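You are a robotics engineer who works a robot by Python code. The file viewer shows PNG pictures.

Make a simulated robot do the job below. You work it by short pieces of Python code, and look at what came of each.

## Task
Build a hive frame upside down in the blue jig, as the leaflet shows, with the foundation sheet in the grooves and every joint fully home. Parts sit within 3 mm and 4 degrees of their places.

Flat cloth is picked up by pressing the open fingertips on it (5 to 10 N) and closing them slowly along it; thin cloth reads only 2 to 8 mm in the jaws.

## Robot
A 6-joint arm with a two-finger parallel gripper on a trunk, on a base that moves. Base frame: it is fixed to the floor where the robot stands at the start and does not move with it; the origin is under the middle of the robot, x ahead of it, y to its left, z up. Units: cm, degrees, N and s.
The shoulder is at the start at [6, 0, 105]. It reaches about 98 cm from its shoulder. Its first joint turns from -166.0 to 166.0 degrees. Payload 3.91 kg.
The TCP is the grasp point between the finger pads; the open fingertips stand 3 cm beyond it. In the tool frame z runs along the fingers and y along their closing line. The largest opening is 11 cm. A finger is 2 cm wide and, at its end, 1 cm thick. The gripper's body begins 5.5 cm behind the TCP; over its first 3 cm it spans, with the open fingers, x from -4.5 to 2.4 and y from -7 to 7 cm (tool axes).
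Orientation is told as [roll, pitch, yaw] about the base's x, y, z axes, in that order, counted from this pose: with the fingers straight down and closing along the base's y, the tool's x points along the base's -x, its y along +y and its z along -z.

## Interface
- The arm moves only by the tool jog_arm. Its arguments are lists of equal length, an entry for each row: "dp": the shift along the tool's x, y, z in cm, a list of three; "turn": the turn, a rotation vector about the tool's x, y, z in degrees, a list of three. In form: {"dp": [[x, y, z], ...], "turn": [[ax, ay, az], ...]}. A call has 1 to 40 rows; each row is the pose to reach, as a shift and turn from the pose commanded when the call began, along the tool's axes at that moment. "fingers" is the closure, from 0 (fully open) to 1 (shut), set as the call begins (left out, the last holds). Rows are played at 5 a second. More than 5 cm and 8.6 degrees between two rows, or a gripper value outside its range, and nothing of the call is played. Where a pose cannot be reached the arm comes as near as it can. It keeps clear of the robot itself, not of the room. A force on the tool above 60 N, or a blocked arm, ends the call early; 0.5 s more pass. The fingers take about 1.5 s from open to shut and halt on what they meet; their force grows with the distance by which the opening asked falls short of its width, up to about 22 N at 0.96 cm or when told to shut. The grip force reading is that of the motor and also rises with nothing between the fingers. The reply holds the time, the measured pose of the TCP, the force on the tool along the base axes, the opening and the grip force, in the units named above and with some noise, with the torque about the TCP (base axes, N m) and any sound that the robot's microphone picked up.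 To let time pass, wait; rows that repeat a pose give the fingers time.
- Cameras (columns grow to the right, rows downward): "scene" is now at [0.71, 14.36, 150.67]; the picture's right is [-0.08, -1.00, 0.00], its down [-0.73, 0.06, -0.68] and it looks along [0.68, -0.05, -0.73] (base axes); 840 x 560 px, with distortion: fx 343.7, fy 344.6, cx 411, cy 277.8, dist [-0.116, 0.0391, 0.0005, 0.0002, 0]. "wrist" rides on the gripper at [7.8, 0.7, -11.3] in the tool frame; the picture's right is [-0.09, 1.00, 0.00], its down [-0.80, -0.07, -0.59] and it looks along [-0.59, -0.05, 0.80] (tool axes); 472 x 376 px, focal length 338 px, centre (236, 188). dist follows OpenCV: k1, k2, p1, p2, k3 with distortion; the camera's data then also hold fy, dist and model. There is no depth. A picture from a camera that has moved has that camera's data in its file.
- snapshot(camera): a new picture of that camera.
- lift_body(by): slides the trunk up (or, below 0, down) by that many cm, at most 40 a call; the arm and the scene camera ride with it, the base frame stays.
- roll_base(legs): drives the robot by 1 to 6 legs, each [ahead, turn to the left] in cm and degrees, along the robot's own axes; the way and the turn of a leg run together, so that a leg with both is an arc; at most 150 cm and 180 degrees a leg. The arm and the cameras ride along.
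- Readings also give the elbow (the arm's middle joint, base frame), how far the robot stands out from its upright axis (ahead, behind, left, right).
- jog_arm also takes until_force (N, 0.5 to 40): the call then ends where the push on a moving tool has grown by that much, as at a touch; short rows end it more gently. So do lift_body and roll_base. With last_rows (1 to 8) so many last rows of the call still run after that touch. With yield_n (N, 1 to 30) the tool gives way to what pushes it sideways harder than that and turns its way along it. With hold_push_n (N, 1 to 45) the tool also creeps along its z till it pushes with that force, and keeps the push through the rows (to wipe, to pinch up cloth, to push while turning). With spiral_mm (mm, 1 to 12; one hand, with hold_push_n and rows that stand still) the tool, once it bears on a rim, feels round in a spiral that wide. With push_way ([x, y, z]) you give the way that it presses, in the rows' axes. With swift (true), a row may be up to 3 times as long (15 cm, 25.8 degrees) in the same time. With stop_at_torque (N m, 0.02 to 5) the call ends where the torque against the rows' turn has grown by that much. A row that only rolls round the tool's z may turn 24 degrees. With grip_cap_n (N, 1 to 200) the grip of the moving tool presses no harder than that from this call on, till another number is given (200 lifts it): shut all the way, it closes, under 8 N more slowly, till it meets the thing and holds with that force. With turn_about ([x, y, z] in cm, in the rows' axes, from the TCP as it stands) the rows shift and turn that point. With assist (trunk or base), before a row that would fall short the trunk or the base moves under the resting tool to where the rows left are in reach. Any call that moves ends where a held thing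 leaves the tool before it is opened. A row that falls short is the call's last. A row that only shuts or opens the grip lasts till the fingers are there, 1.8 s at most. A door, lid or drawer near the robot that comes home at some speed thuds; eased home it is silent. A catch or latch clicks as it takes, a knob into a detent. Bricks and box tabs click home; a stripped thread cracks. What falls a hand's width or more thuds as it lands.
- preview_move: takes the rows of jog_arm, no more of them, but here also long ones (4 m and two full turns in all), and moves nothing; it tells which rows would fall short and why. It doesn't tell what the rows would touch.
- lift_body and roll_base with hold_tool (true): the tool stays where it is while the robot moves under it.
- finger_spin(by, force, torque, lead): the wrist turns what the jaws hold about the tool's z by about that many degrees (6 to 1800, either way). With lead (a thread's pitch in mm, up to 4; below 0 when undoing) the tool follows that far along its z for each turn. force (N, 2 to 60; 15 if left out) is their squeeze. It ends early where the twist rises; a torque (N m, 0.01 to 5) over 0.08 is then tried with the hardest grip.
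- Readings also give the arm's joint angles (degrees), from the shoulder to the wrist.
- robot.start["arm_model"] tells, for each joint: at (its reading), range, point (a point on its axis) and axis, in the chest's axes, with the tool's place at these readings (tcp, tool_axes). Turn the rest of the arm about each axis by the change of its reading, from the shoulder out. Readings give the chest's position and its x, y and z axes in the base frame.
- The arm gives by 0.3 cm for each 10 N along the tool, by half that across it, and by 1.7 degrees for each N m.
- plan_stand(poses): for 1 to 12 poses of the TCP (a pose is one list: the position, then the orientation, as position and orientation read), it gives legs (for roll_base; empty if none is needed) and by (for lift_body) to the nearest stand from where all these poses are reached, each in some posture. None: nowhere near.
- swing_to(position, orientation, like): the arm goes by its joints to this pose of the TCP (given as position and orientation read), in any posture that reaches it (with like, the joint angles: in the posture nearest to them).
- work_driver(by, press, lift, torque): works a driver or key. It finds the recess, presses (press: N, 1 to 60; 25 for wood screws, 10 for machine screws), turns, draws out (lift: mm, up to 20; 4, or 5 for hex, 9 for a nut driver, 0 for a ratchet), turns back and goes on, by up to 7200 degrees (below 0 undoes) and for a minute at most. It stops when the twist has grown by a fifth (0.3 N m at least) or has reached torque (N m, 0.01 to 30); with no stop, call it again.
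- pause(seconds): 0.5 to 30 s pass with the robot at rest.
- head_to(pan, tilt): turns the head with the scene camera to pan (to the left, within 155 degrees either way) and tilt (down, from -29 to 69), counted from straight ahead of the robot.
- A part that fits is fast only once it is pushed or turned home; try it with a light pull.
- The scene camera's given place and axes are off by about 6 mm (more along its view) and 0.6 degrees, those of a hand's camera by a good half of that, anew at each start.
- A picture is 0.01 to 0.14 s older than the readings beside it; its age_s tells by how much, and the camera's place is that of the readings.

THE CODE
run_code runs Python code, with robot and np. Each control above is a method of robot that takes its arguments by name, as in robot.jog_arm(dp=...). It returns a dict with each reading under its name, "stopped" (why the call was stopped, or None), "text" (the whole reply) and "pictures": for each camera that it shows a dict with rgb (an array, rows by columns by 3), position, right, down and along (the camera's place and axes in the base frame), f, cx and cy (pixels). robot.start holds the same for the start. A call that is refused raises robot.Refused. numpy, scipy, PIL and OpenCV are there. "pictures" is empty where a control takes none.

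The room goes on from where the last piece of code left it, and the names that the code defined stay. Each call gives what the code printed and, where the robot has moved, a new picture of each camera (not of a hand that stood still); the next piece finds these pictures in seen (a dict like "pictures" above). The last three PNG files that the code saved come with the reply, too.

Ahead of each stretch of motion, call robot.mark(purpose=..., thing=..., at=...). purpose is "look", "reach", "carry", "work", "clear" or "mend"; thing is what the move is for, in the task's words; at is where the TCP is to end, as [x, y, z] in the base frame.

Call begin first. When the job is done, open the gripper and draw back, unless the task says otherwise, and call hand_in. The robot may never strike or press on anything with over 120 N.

Request:
begin()

```text
The code runs in /workdir/runs/start0.
time_s: 0.0
position: [37.02, -31.07, 104.69]
orientation: [0.0, 0.0, 0.1]
force: [0.4, -0.6, -0.1]
moment: [-0.02, 0.0, -0.01]
width: 11.03
finger_force: 0.0
joint angles: [45.1, 11.3, 0.0, 114.0, 0.0, 54.8, -45.1]
elbow: [14.3, -8.33, 143.53]
trunk travel left (down, up): [-47.5, 13.5]
robot x, y, heading: [-0.35, -0.07, -0.0]
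stands out: [42.8, 26.0, 26.3, 38.1]
chest position: [0.01, -0.02, 104.98]
chest axes: [[1.0, 0.0, -0.0001], [0.0, 1.0, 0.0], [0.0001, 0.0, 1.0]]
head pan, tilt: [-4.4, 46.9]
at 0 s; pictures: scene, wrist
```

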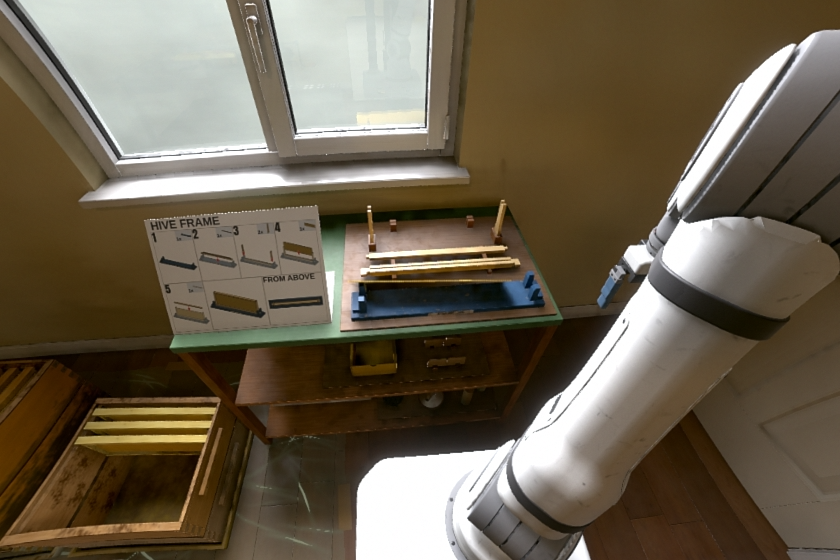

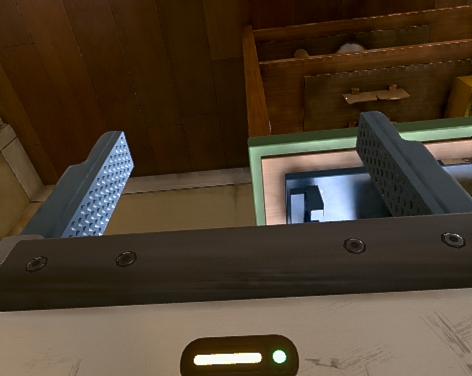

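```python
from PIL import Image
import cv2, json
s=robot.start
print(s.keys())
p=s['pictures']['scene']
print({k:v for k,v in p.items() if k!='rgb'})
print({k:v for k,v in s['pictures']['wrist'].items() if k!='rgb'})
print(s['arm_model'])
def crop(p,box,scale,name):
    im=Image.fromarray(p['rgb']).crop(box)
    im=im.resize((int(im.width*scale),int(im.height*scale)),Image.BICUBIC); im.save(name)
crop(p,(135,195,345,345),6,'a.png')
crop(p,(330,190,570,340),6,'b.png')
```

```text
dict_keys(['stopped', 'text', 'time_s', 'position', 'orientation', 'force', 'moment', 'width', 'finger_force', 'joint angles', 'elbow', 'trunk travel left (down, up)', 'robot x, y, heading', 'stands out', 'chest position', 'chest axes', 'head pan, tilt', 'pictures', 'arm_model'])
{'position': array([  0.71,  14.36, 150.67]), 'right': array([-0.076 , -0.9971,  0.    ]), 'down': array([-0.7278,  0.0555, -0.6835]), 'along': array([ 0.6815, -0.0519, -0.7299]), 'f': 343.7, 'cx': 411.0, 'cy': 277.8, 'fy': 344.6, 'dist': array([-0.116 ,  0.0391,  0.0005,  0.0002,  0.    ]), 'model': 'radial', 'age_s': 0.026}
{'position': array([ 28.99, -30.38, 116.12]), 'right': array([ 8.94e-02,  9.96e-01, -5.00e-04]), 'down': array([ 0.8006, -0.0715,  0.5949]), 'along': array([ 0.5925, -0.0536, -0.8038]), 'f': 337.5, 'cx': 236.0, 'cy': 188.0, 'age_s': 0.049}
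{'at': [45.14, 11.26, 0.0, 113.99, -0.01, 54.76, -45.13], 'range': [[-164.0, 164.0], [-84.0, 118.0], [0.0, 0.0], [2.0, 147.0], [-164.0, 164.0], [-115.0, 115.0], [-172.0, 172.0]], 'point': [[5.99, 0.0, -15.98], [5.99, 0.0, 0.02], [7.65, -1.66, 11.79], [14.11, -8.16, 38.51], [22.47, -16.56, 34.76], [36.97, -31.12, 20.25], [36.97, -31.12, 13.25]], 'axis': [[0.0001, 0.0, -1.0], [0.7088, 0.7054, 0.0], [0.0, 0.0, 0.0], [0.7088, 0.7054, 0.0], [0.5762, -0.5789, -0.577], [0.7087, 0.7055, 0.0], [0.0, 0.0, -1.0]], 'slides': [False, False, False, False, False, False, False], 'tcp': [36.97, -31.12, -0.25], 'tool_axes': [[-1.0, 0.0, 0.0], [0.0, 1.0, 0.0], [0.0, 0.0, -1.0]]}
at 0 s; pictures: a.png, b.png
```

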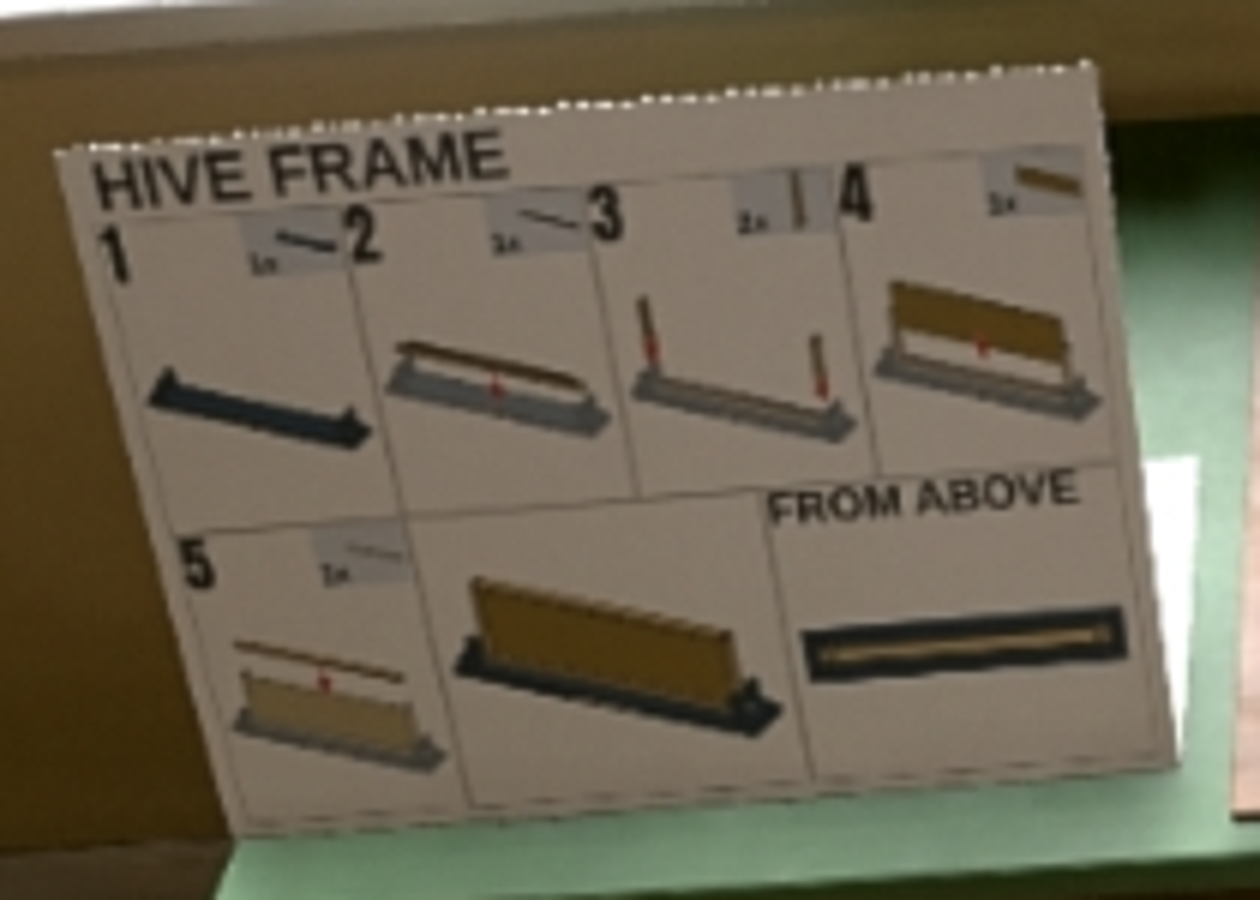

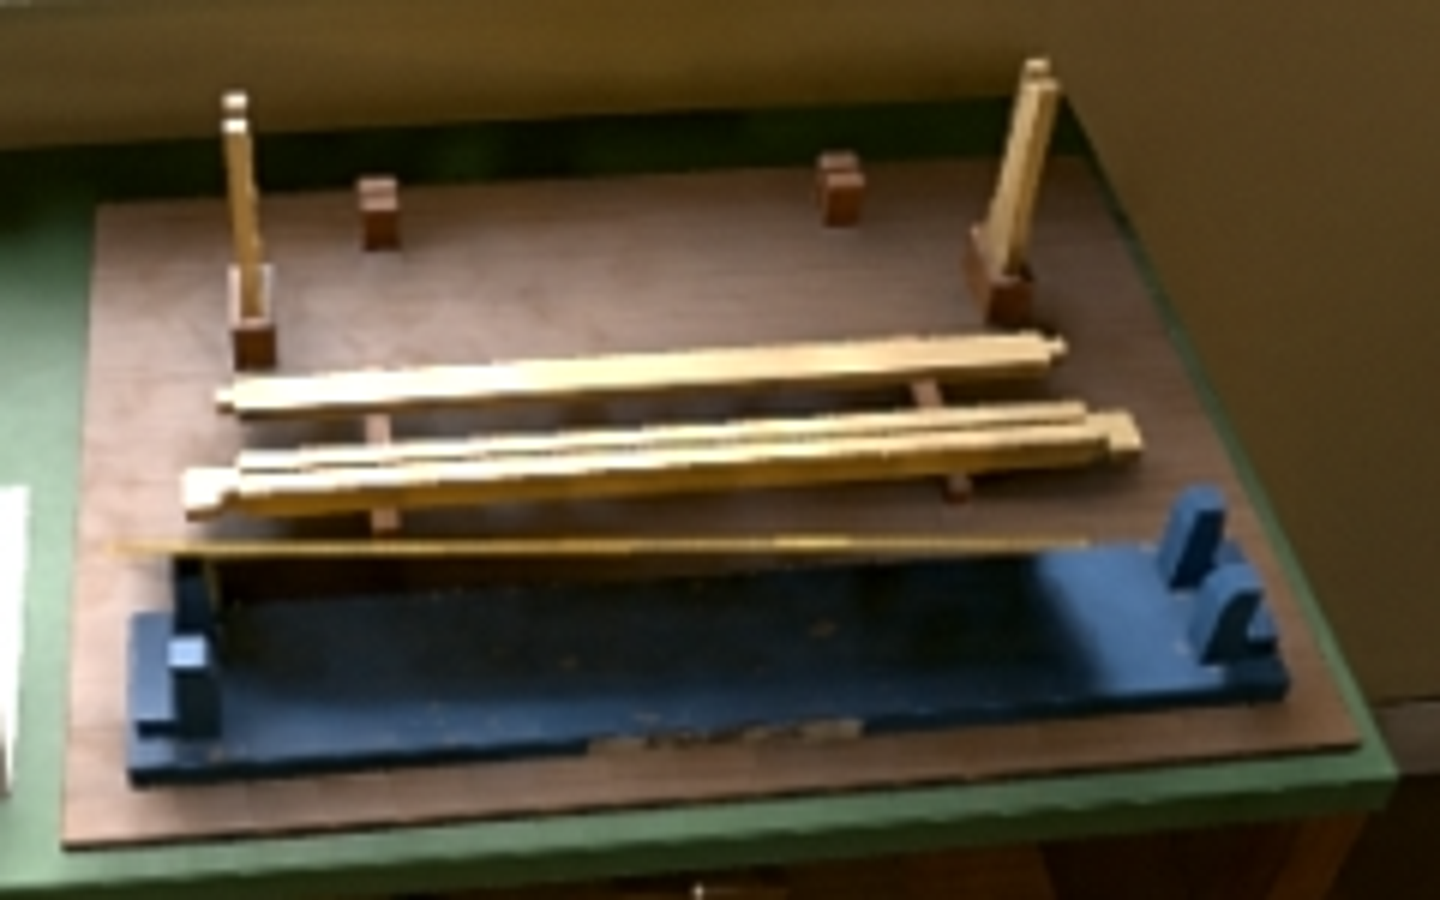

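```python
def snap(cam,n=8):
    ims=[];
    for i in range(n):
        r=robot.snapshot(camera=cam)
        q=r['pictures'][cam]; ims.append(q['rgb'].astype(np.float32))
    q=dict(q); q['rgbf']=np.mean(ims,0); q['rgb']=np.clip(q['rgbf']+.5,0,255).astype(np.uint8)
    return q
S0=snap('scene'); W0=snap('wrist')
def crop(p,box,scale,name,gamma=1.0):
    a=p.get('rgbf',p['rgb']).astype(np.float32)
    a=a[box[1]:box[3],box[0]:box[2]]
    a=cv2.resize(a,None,fx=scale,fy=scale,interpolation=cv2.INTER_CUBIC)
    a=(np.clip(a,0,255)/255)**gamma*255
    Image.fromarray(a.astype(np.uint8)).save(name)
crop(S0,(335,255,445,335),12,'a.png',0.6)
crop(S0,(455,245,565,325),12,'b.png',0.6)
crop(W0,(236,100,472,240),6,'c.png',0.8)
print(robot.snapshot(camera='scene')['text'])
```

```text
taken
at 0 s; pictures: a.png, b.png, c.png
```

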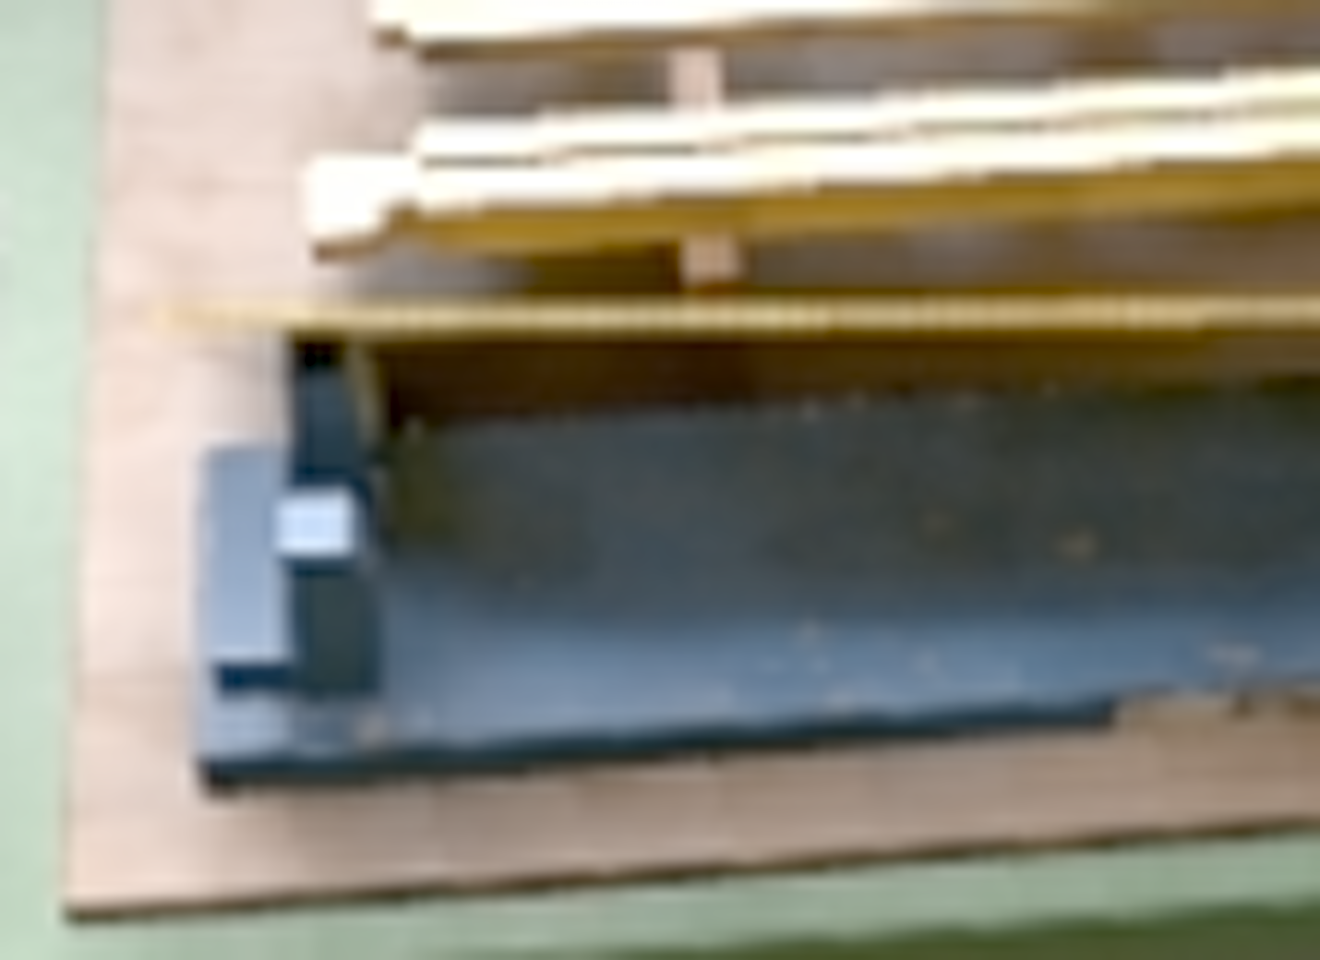

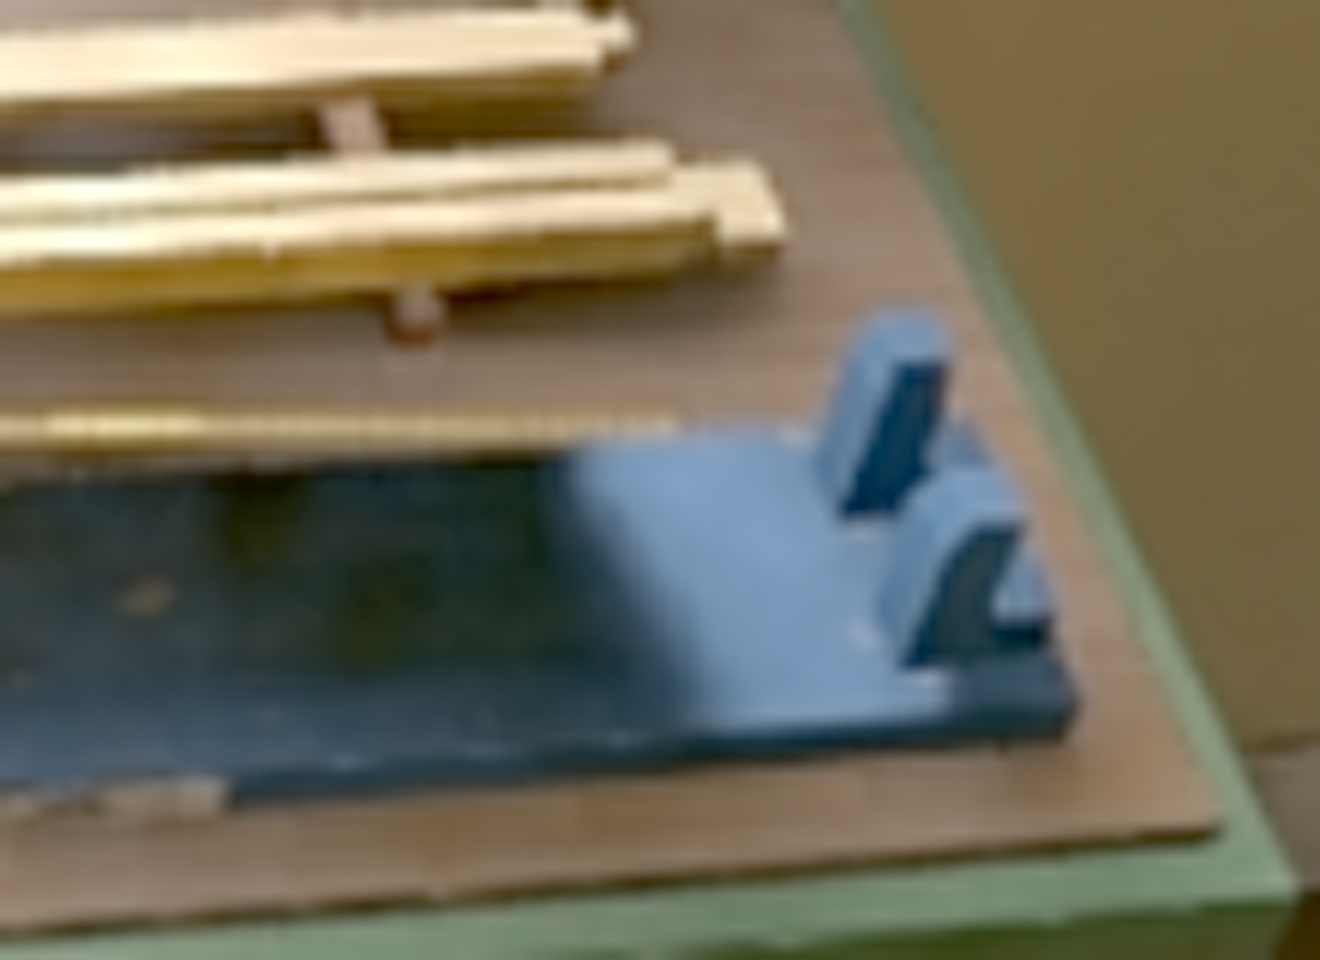

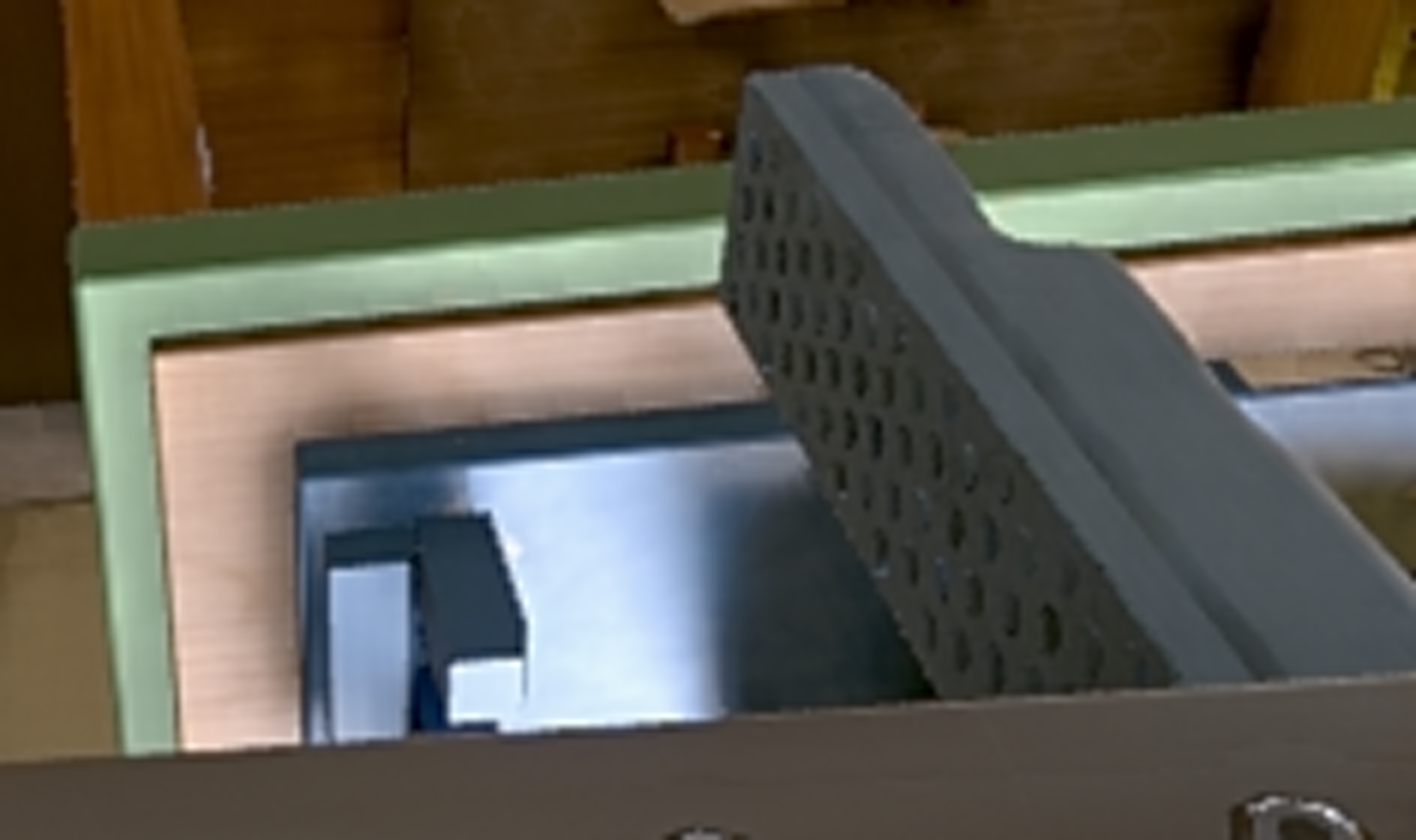

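```python
from scipy.spatial.transform import Rotation as Rot
np.set_printoptions(precision=2,suppress=True,linewidth=150)
def Kof(p): return np.array([[p['f'],0,p['cx']],[0,p.get('fy',p['f']),p['cy']],[0,0,1.]])
def Rof(p):
    M=np.array([p['right'],p['down'],p['along']],float).T
    u,_,vt=np.linalg.svd(M); return u@vt
def ray(p,uv):
    d=p.get('dist',None)
    n=cv2.undistortPointsIter(np.array([[uv]],float),Kof(p),None if d is None else np.array(d,float),None,None,(3,50,1e-9))[0,0]
    v=Rof(p)@np.array([n[0],n[1],1]); return np.array(p['position'],float),v/np.linalg.norm(v)
def proj(p,X):
    X=np.atleast_2d(np.array(X,float)); c=(X-p['position'])@Rof(p)
    d=p.get('dist',None)
    uv,_=cv2.projectPoints(c,np.zeros(3),np.zeros(3),Kof(p),np.zeros(5) if d is None else np.array(d,float)); return uv[:,0]
def onz(p,uv,z):
    o,v=ray(p,uv); return o+v*(z-o[2])/v[2]
def tri(*obs):
    A=np.zeros((3,3));b=np.zeros(3);rs=[]
    for p,uv in obs:
        o,v=ray(p,uv);M=np.eye(3)-np.outer(v,v);A+=M;b+=M@o;rs.append((o,M))
    X=np.linalg.solve(A,b); return X,[round(float(np.linalg.norm(M@(X-o))),2) for o,M in rs]
def C(box,sc): return lambda x,y:(box[0]+x/sc-.5,box[1]+y/sc-.5)
a=C((335,255),12);b=C((455,245),12);c=C((236,100),6)
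print('board FR',tri((S0,b(1222,825)),(W0,c(152,352))))
print('table FR',tri((S0,b(1298,888)),(W0,c(78,283))))
print('jig FR top',tri((S0,b(1080,700)),(W0,c(300,478))))
print('post top FR',tri((S0,b(1025,520)),(W0,c(448,662))))
print('post top FL',tri((S0,b(965,523)),(W0,c(522,657))))
```

```text
board FR (array([ 52.93, -29.2 ,  77.41]), [0.06, 0.06])
table FR (array([ 51.47, -30.72,  76.75]), [0.11, 0.11])
jig FR top (array([ 55.41, -26.12,  79.17]), [0.05, 0.05])
post top FR (array([ 56.55, -23.71,  84.32]), [0.02, 0.02])
post top FL (array([ 56.42, -22.24,  84.48]), [0.01, 0.01])
at 0 s; pictures: none, as the robot has not moved
```

```python
B=C((330,190),6)
for n,uv,z in [('board FL',B(63,845),77.4),('board BL',B(98,205),77.4),('board BR',B(1082,155),77.4),
 ('jig FL',a(198,760),79.1),('jig BL',a(205,450),79.1),('jig BR',b(975,420),79.1),
 ('postLF',a(315,522),84.3),('postRB',b(910,338),84.3),('postRF',b(980,495),84.3),
 ('topbar L',a(312,200),80),('topbar R',b(775,200),80),('bot L',B(218,397),80.3),('bot R',B(1068,345),80.3),
 ('holderL base',B(255,368),77.4),('holderR base',B(1008,322),77.4),('rackL',B(380,250),77.4),('rackR',B(842,225),77.4),
 ('sideL top',B(235,112),92),('sideR top',B(1040,75),92)]:
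    print(n,onz(S0,uv,z))
for z in (77.4,80,84,86,88,90):
    print(z,onz(S0,a(160,318),z),onz(S0,b(680,425),z))
```

```text
board FL [52.1  28.77 77.4 ]
board BL [96.31 29.65 77.4 ]
board BR [ 96.87 -28.4   77.4 ]
jig FL [54.62 25.81 79.1 ]
jig BL [63.45 26.01 79.1 ]
jig BR [ 64.14 -26.53  79.1 ]
postLF [56.72 22.77 84.3 ]
postRB [ 62.12 -22.88  84.3 ]
postRF [ 57.34 -22.94  84.3 ]
topbar L [70.4  23.62 80.  ]
topbar R [ 71.02 -23.37  80.  ]
bot L [76.47 22.14 80.3 ]
bot R [ 77.14 -21.41  80.3 ]
holderL base [81.67 20.55 77.4 ]
holderR base [ 82.34 -20.09  77.4 ]
rackL [90.9 13.6 77.4]
rackR [ 91.22 -12.67  77.4 ]
sideL top [84.02 20.36 92.  ]
sideR top [ 84.36 -19.62  92.  ]
77.4 [69.25 27.55 77.4 ] [ 66.05 -20.07  77.4 ]
80 [66.82 27.09 80.  ] [ 63.73 -18.85  80.  ]
84 [63.08 26.37 84.  ] [ 60.16 -16.97  84.  ]
86 [61.21 26.   86.  ] [ 58.38 -16.03  86.  ]
88 [59.34 25.64 88.  ] [ 56.6  -15.09  88.  ]
90 [57.47 25.28 90.  ] [ 54.81 -14.15  90.  ]
at 0 s; pictures: none, as the robot has not moved
```

```python
np.set_printoptions(precision=4,suppress=True,linewidth=150)
for i in range(5):
    r=robot.snapshot(camera='wrist');q=r['pictures']['wrist'];print(q['position'],q['right'],q['along'],q['rgb'].mean())
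print(r.keys())
np.set_printoptions(precision=2,suppress=True,linewidth=150)
for z in (20,25,30,35,40): print(z,onz(S0,(400,457),z),onz(S0,(357,520),z))
# sheet plane
o,v1=ray(S0,a(200,318));o,v2=ray(S0,b(660,425))
n=np.cross(v1,v2);n/=np.linalg.norm(n);n*=np.sign(n[2]);print('n',n.round(4).tolist(), n@o)
print(robot.plan_stand(poses=[[92,0,90,0,0,90],[92,0,98,0,0,90],[84,20,91,0,0,90],[84,-20,91,0,0,90],[59.5,0,82,0,0,90],[59.5,0,108,0,0,90]]))
print([m for m in dir(robot) if not m.startswith('_')])
```

```text
[ 28.99 -30.38 116.12] [ 0.0894  0.996  -0.0005] [ 0.5925 -0.0536 -0.8038] 67.59559817886765
[ 28.99 -30.38 116.12] [ 0.0894  0.996  -0.0005] [ 0.5925 -0.0536 -0.8038] 64.37219580177906
[ 28.99 -30.38 116.12] [ 0.0894  0.996  -0.0005] [ 0.5925 -0.0536 -0.8038] 60.99552042012261
[ 28.99 -30.38 116.12] [ 0.0894  0.996  -0.0005] [ 0.5925 -0.0536 -0.8038] 61.87752809832913
[ 28.99 -30.38 116.12] [ 0.0894  0.996  -0.0005] [ 0.5925 -0.0536 -0.8038] 70.5671223253997
dict_keys(['stopped', 'text', 'taken', 'pictures'])
20 [35.77 15.64 20.  ] [16.98 30.72 20.  ]
25 [34.43 15.59 25.  ] [16.35 30.09 25.  ]
30 [33.09 15.54 30.  ] [15.73 29.46 30.  ]
35 [31.75 15.49 35.  ] [15.11 28.84 35.  ]
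40 [30.4  15.45 40.  ] [14.49 28.21 40.  ]
n [0.7338, -0.0491, 0.6776] 101.90181337715904
{'stopped': None, 'text': 'legs: [[0.0, -45.0], [31.82, 0.0], [0.0, 45.0]]\nby: 0.0', 'legs': [[0.0, -45.0], [31.82, 0.0], [0.0, 45.0]], 'by': 0.0, 'pictures': {}}
['Refused', 'start']
at 0 s; pictures: scene, wrist
```

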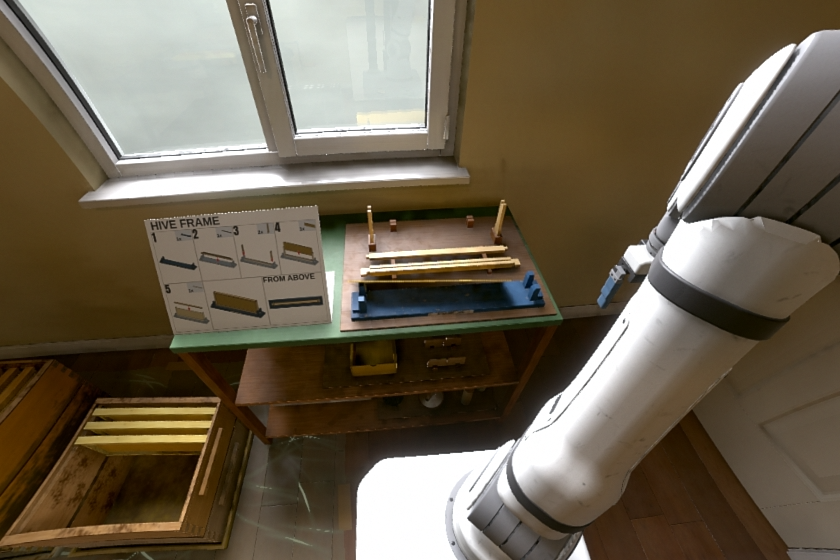

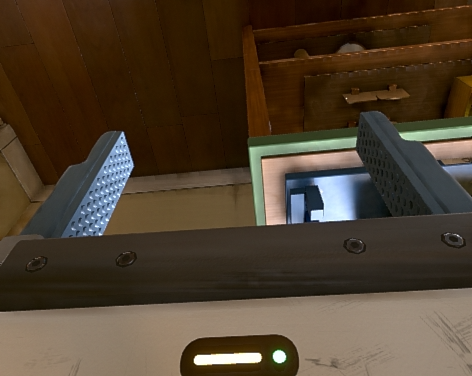

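```python
from scipy.spatial.transform import Slerp
from scipy.optimize import least_squares
R0=np.diag([-1.,1,-1])
def RofO(o): return Rot.from_euler('xyz',o,degrees=True).as_matrix()@R0
def OofR(R): return Rot.from_matrix(R@R0).as_euler('xyz',degrees=True)
last=robot.start; LOG=[]
def upd(r,show=True):
    global last
    last=r; LOG.append({k:v for k,v in r.items() if k!='pictures'})
    if show: print('t',r['time_s'],'pos',r['position'],'ori',r['orientation'],'F',r['force'],'M',r['moment'],'w',r['width'],'ff',r['finger_force'],'stop',r['stopped'],{k:r[k] for k in r if 'sound' in k or 'mean' in k})
    return r
def cur(): return np.array(last['position'],float),RofO(last['orientation'])
def rows_of(poses,base=None):
    P,R=cur() if base is None else base
    dp=[(R.T@(np.array(p)-P)).round(4).tolist() for p,_ in poses]
    tn=[Rot.from_matrix(R.T@Q).as_rotvec(degrees=True).round(4).tolist() for _,Q in poses]
    return dict(dp=dp,turn=tn)
def path(way,v=3.5,w=7.0,rnd=3.0,base=None,ease=True):
    # way: list of (pos, R); corners are rounded, speed eased in and out
    P,R=cur() if base is None else base
    pts=[P]+[np.array(p,float) for p,_ in way]; Rs=[R]+[Q for _,Q in way]
    L=[max(np.linalg.norm(pts[i+1]-pts[i])/v,np.degrees(Rot.from_matrix(Rs[i].T@Rs[i+1]).magnitude())/w,1e-3) for i in range(len(way))]
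    T=np.r_[0,np.cumsum(L)]; sl=Slerp(T,Rot.from_matrix(Rs)); pts=np.array(pts)
    n=int(np.ceil(T[-1]+(2 if ease else 0))); 
    sp=np.ones(n)
    if ease and n>=3:
        sp=np.minimum(1,np.minimum(np.arange(1,n+1),np.arange(n,0,-1))/3)
    ts=np.cumsum(sp)/sp.sum()*T[-1]; out=[]
    for t in ts:
        t=min(t,T[-1]); h=min(rnd/v,t,T[-1]-t); tt=np.clip(t+np.linspace(-h,h,11),0,T[-1])
        p=np.array([np.interp(tt,T,pts[:,k]).mean() for k in range(3)])
        out.append((p,sl(tt).mean().as_matrix()))
    return out
def go(way,v=3.5,w=7.0,rnd=3.0,base=None,ease=True,**kw):
    return upd(robot.jog_arm(**rows_of(path(way,v,w,rnd,base,ease),base),**kw))
AM=robot.start['arm_model']
def fk(q,chest=None):
    P=np.array(AM['tcp'],float);R=np.array(AM['tool_axes'],float).T
    for i in range(6,-1,-1):
        ax=np.array(AM['axis'][i],float)
        if not ax.any(): continue
        M=Rot.from_rotvec(ax/np.linalg.norm(ax)*np.radians(q[i]-AM['at'][i])).as_matrix();c=np.array(AM['point'][i])
        P=c+M@(P-c);R=M@R
    return P+(np.array(last['chest position']) if chest is None else chest),R
def ik(P,R,q0=None,chest=None):
    q0=np.array(last['joint angles'] if q0 is None else q0,float)
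    def f(q):
        p,r=fk(q,chest);return np.r_[p-P,Rot.from_matrix(r.T@R).as_rotvec(degrees=True)*.3,(q-q0)*1e-4]
    s=least_squares(f,q0);return s.x,np.linalg.norm(s.fun[:6])
nS=n.copy()
eS=np.cross([0,0,1],nS);eS/=np.linalg.norm(eS) # along the sheet, to the left
dS=np.cross(eS,nS)
Rg=np.array([-eS,-nS,dS]).T;print(Rg,np.linalg.det(Rg),OofR(Rg))
for P in ([59.5,5,86],[54,5.4,92]): print(ik(np.array(P),Rg,[0,20,0,120,0,-20,-90]))
via=np.array([53,-10,102.]);print(ik(via,RofO([0,0,70])))
robot.mark(purpose='reach',thing='foundation sheet',at=via.tolist())
r=go([(via,RofO([0,0,70]))],fingers=0.5)
print(r['text'])
W1=snap('wrist');S1=snap('scene')
crop(W1,(0,0,472,250),3,'a.png')
```

```text
[[-0.07 -0.73  0.68]
 [-1.    0.05 -0.05]
 [ 0.   -0.68 -0.74]] 0.9999999999999999 [-42.65  -0.    86.17]
(array([ -8.52,  35.13,  -0.  , 128.63,  18.65, -26.96, -97.59]), np.float64(2.6668244564329747e-06))
(array([ -10.52,   22.22,    0.  ,  137.96,   24.54,  -23.86, -102.  ]), np.float64(4.263505361823628e-06))
(array([ 12.  ,  18.43,   0.  , 108.59,  -0.01,  52.99, -81.99]), np.float64(1.5910626534325518e-06))
t 2.9 pos [53.05, -10.15, 101.98] ori [0.1, 0.0, 70.1] F [0.0, 0.2, -1.1] M [-0.01, 0.0, 0.03] w 5.51 ff 0.0 stop None {}
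time_s: 2.9
position: [53.05, -10.15, 101.98]
orientation: [0.1, 0.0, 70.1]
force: [0.0, 0.2, -1.1]
moment: [-0.01, 0.0, 0.03]
width: 5.51
finger_force: 0.0
joint angles: [12.1, 18.5, 0.0, 108.4, -0.1, 53.3, -82.2]
elbow: [21.87, -3.32, 141.56]
joints allow a turn about the tool's z of: [250.0, -90.0]
trunk travel left (down, up): [-47.5, 13.5]
robot x, y, heading: [-0.35, -0.07, -0.0]
stands out: [59.1, 26.0, 26.3, 26.3]
chest position: [0.01, -0.03, 104.98]
chest axes: [[1.0, 0.0, -0.0001], [0.0, 1.0, 0.0001], [0.0001, -0.0001, 1.0]]
head pan, tilt: [-4.4, 46.9]
at 3 s; pictures: scene, wrist, a.png
```

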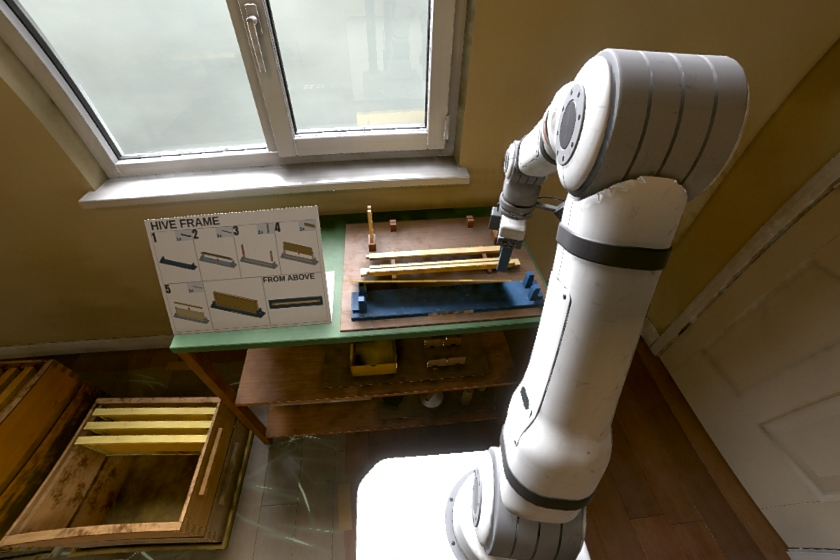

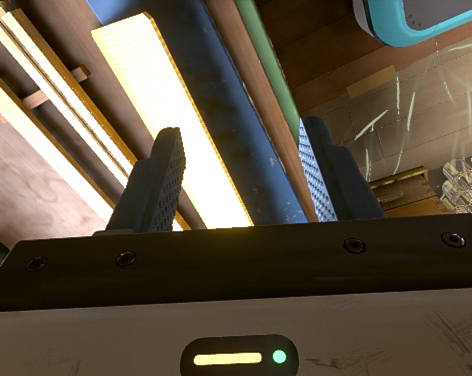

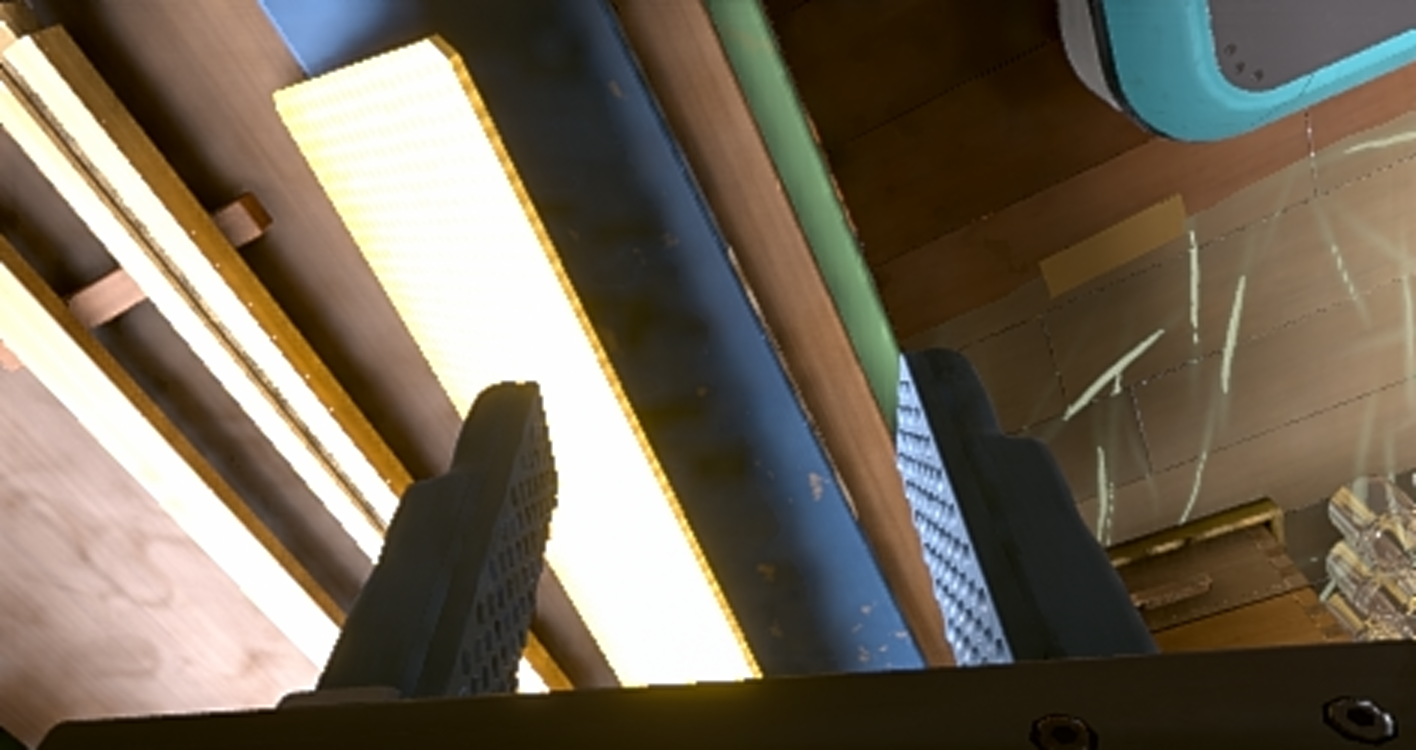

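```python
crop(W1,(80,0,180,70),14,'a.png',1.3)
def onplane(p,uv,n,d):
    o,v=ray(p,uv);return o+v*(d-n@o)/(n@v)
A=C((0,0),3)
for nme,uv in [('low corner',A(275,93)),('top corner',A(432,38)),('top corner2',A(452,57)),('top edge',A(755,675)),('top edge under',A(762,675)),('low edge',A(622,685)),('low edge',A(462,417))]:
    print(nme,onplane(W1,uv,nS,102.05),onz(W1,uv,77.6))
print(onz(W1,A(262,2),79.1),onz(W1,A(308,75),79.1),onz(W1,A(612,2),79.1),onz(W1,A(925,665),79.1))
crop(S0,(205,275,280,325),18,'b.png',0.7)
crop(S0,(270,215,330,275),18,'c.png',0.7)
```

```text
low corner [ 64.81 -16.67  79.21] [ 65.52 -16.64  77.6 ]
top corner [ 57.1  -16.24  87.59] [ 59.94 -15.84  77.6 ]
top corner2 [ 56.81 -15.73  87.95] [ 59.67 -15.11  77.6 ]
top edge [58.04  4.63 88.09] [61.47 13.67 77.6 ]
top edge under [57.72  4.45 88.42] [61.17 13.81 77.6 ]
low edge [66.88 10.47 78.94] [67.55 11.54 77.6 ]
low edge [65.94 -4.46 78.87] [66.54 -3.99 77.6 ]
[ 63.58 -18.85  79.1 ] [ 63.6  -16.65  79.1 ] [ 54.08 -14.44  79.1 ] [53.71 15.1  79.1 ]
at 3 s; pictures: a.png, b.png, c.png
```

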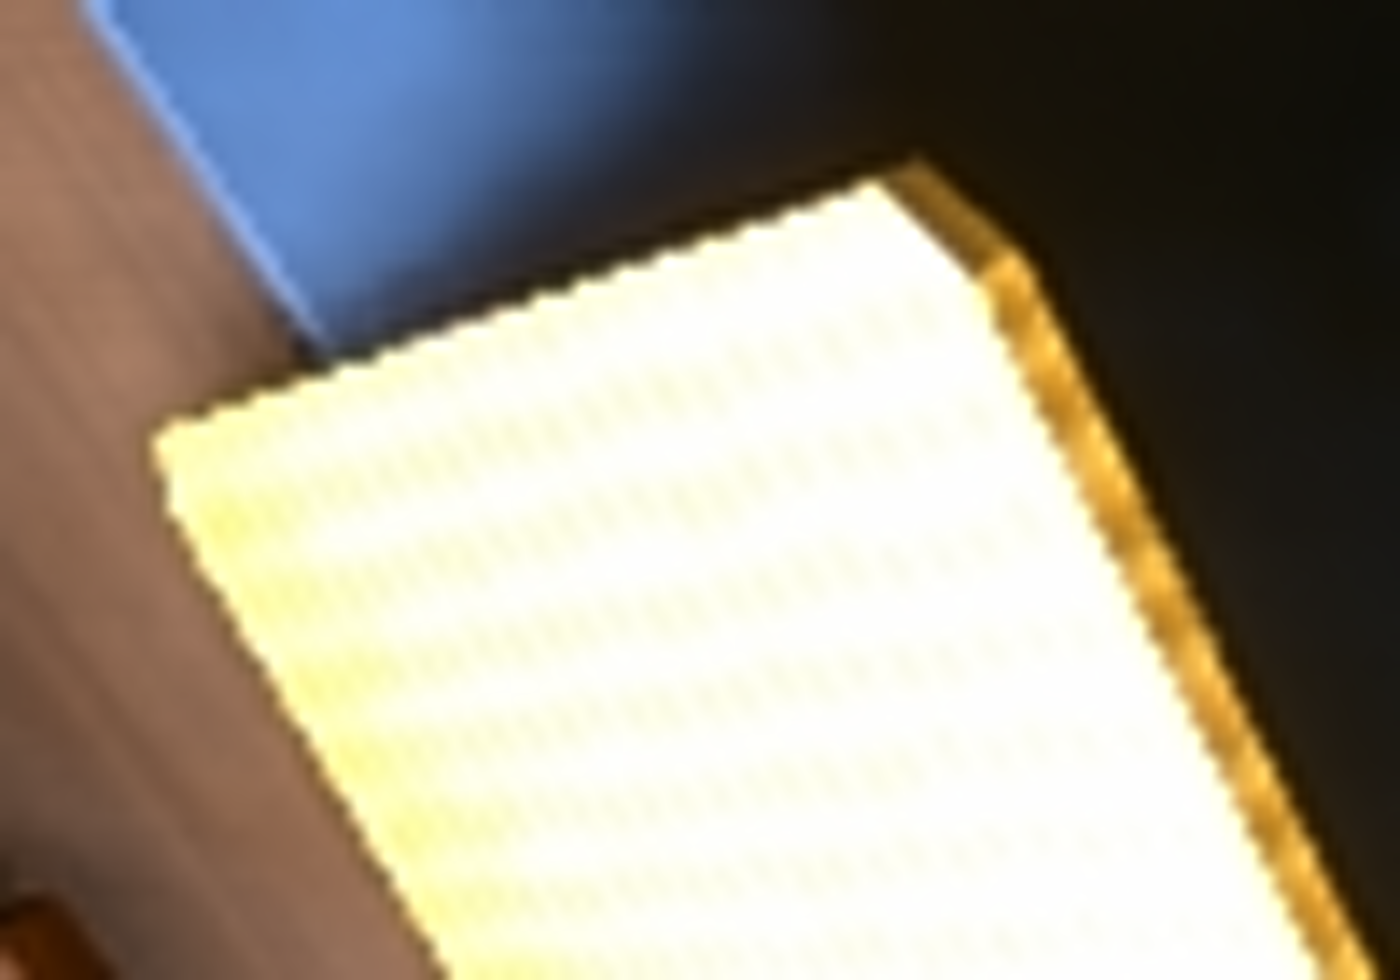

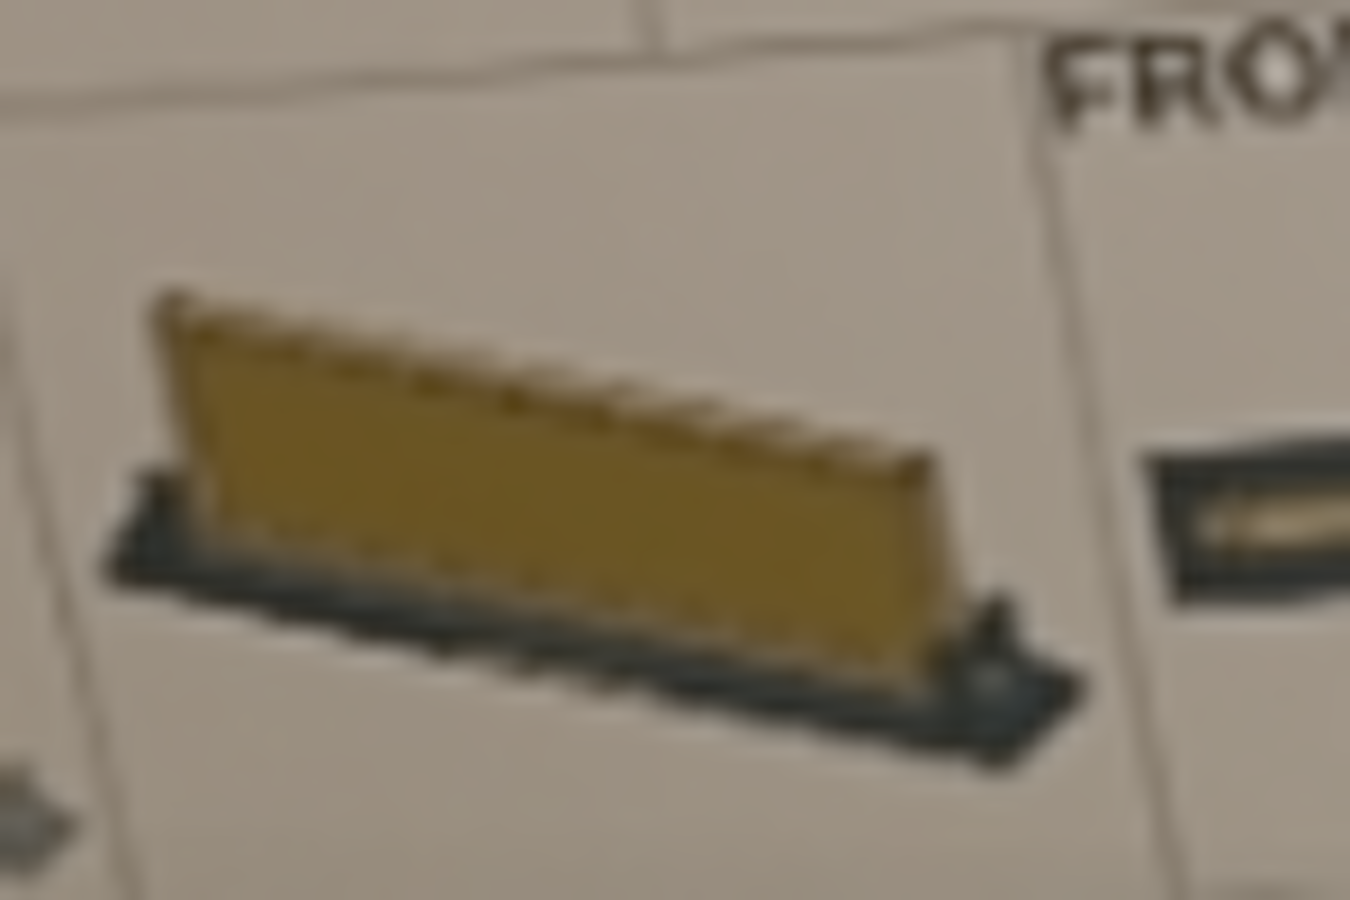

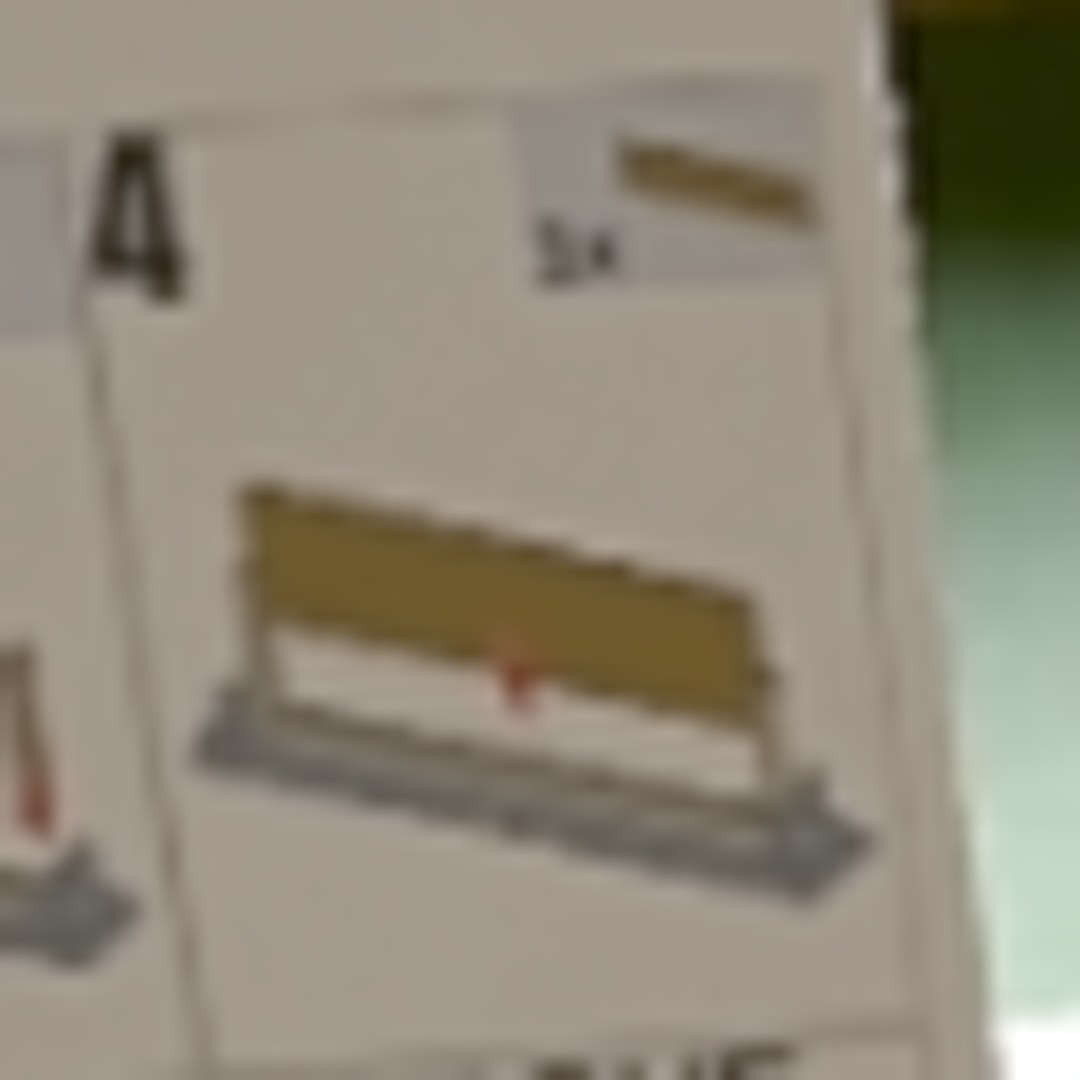

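```python
E=np.array([58.1,4.8,87.2]);pre=E-7*dS
q1,e=ik(pre,Rg,[0,20,0,120,0,-20,-90]);q0=np.array(last['joint angles']);print(q1,e,pre)
for t in np.linspace(0,1,11):
    P,R=fk(q0+(q1-q0)*t)
    tips=[P+R@np.array([0,s*3.2,3]) for s in(-1,1)]
    print(round(t,1),P,[ (round((x-E)@dS,1),round((x-E)@nS,1)) for x in tips])
```

```text
[ -10.26   21.14   -0.    139.04   24.12  -23.82 -101.82] 4.214325748822217e-06 [53.37  5.12 92.35]
0.0 [ 52.99 -10.12 102.05] [(np.float64(-9.4), np.float64(7.3)), (np.float64(-13.6), np.float64(2.7))]
0.1 [ 54.02  -7.77 100.22] [(np.float64(-7.5), np.float64(7.0)), (np.float64(-11.3), np.float64(2.2))]
0.2 [54.82 -5.51 98.59] [(np.float64(-5.9), np.float64(6.7)), (np.float64(-9.4), np.float64(1.6))]
0.3 [55.39 -3.39 97.17] [(np.float64(-4.6), np.float64(6.4)), (np.float64(-7.8), np.float64(1.0))]
0.4 [55.73 -1.45 95.93] [(np.float64(-3.7), np.float64(6.1)), (np.float64(-6.4), np.float64(0.4))]
0.5 [55.84  0.27 94.87] [(np.float64(-3.0), np.float64(5.7)), (np.float64(-5.3), np.float64(-0.3))]
0.6 [55.74  1.75 94.  ] [(np.float64(-2.7), np.float64(5.2)), (np.float64(-4.5), np.float64(-0.9))]
0.7 [55.43  2.98 93.3 ] [(np.float64(-2.6), np.float64(4.7)), (np.float64(-4.0), np.float64(-1.5))]
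0.8 [54.92  3.95 92.79] [(np.float64(-2.8), np.float64(4.2)), (np.float64(-3.7), np.float64(-2.1))]
0.9 [54.23  4.66 92.47] [(np.float64(-3.3), np.float64(3.7)), (np.float64(-3.7), np.float64(-2.7))]
1.0 [53.37  5.12 92.35] [(np.float64(-4.0), np.float64(3.2)), (np.float64(-4.0), np.float64(-3.2))]
at 3 s; pictures: none, as the robot has not moved
```

```python
pre=E-7.5*dS
robot.mark(purpose='reach',thing='foundation sheet',at=pre.tolist())
r=upd(robot.swing_to(position=pre.tolist(),orientation=OofR(Rg).tolist(),like=q1.tolist()));print(r['joint angles'],r['chest position'])
W2=snap('wrist');S2=snap('scene')
crop(W2,(0,0,472,250),3,'a.png');crop(S2,(330,190,570,340),6,'b.png',.8)
```

```text
t 5.3 pos [53.02, 5.1, 92.72] ori [-42.7, 0.1, 86.1] F [-0.1, 0.3, 0.1] M [0.0, -0.01, 0.02] w 5.51 ff 0.0 stop None {}
[-10.4, 20.3, 0.0, 139.5, 25.0, -23.5, -102.6] [0.02, -0.02, 104.98]
at 5 s; pictures: scene, wrist, a.png, b.png
```

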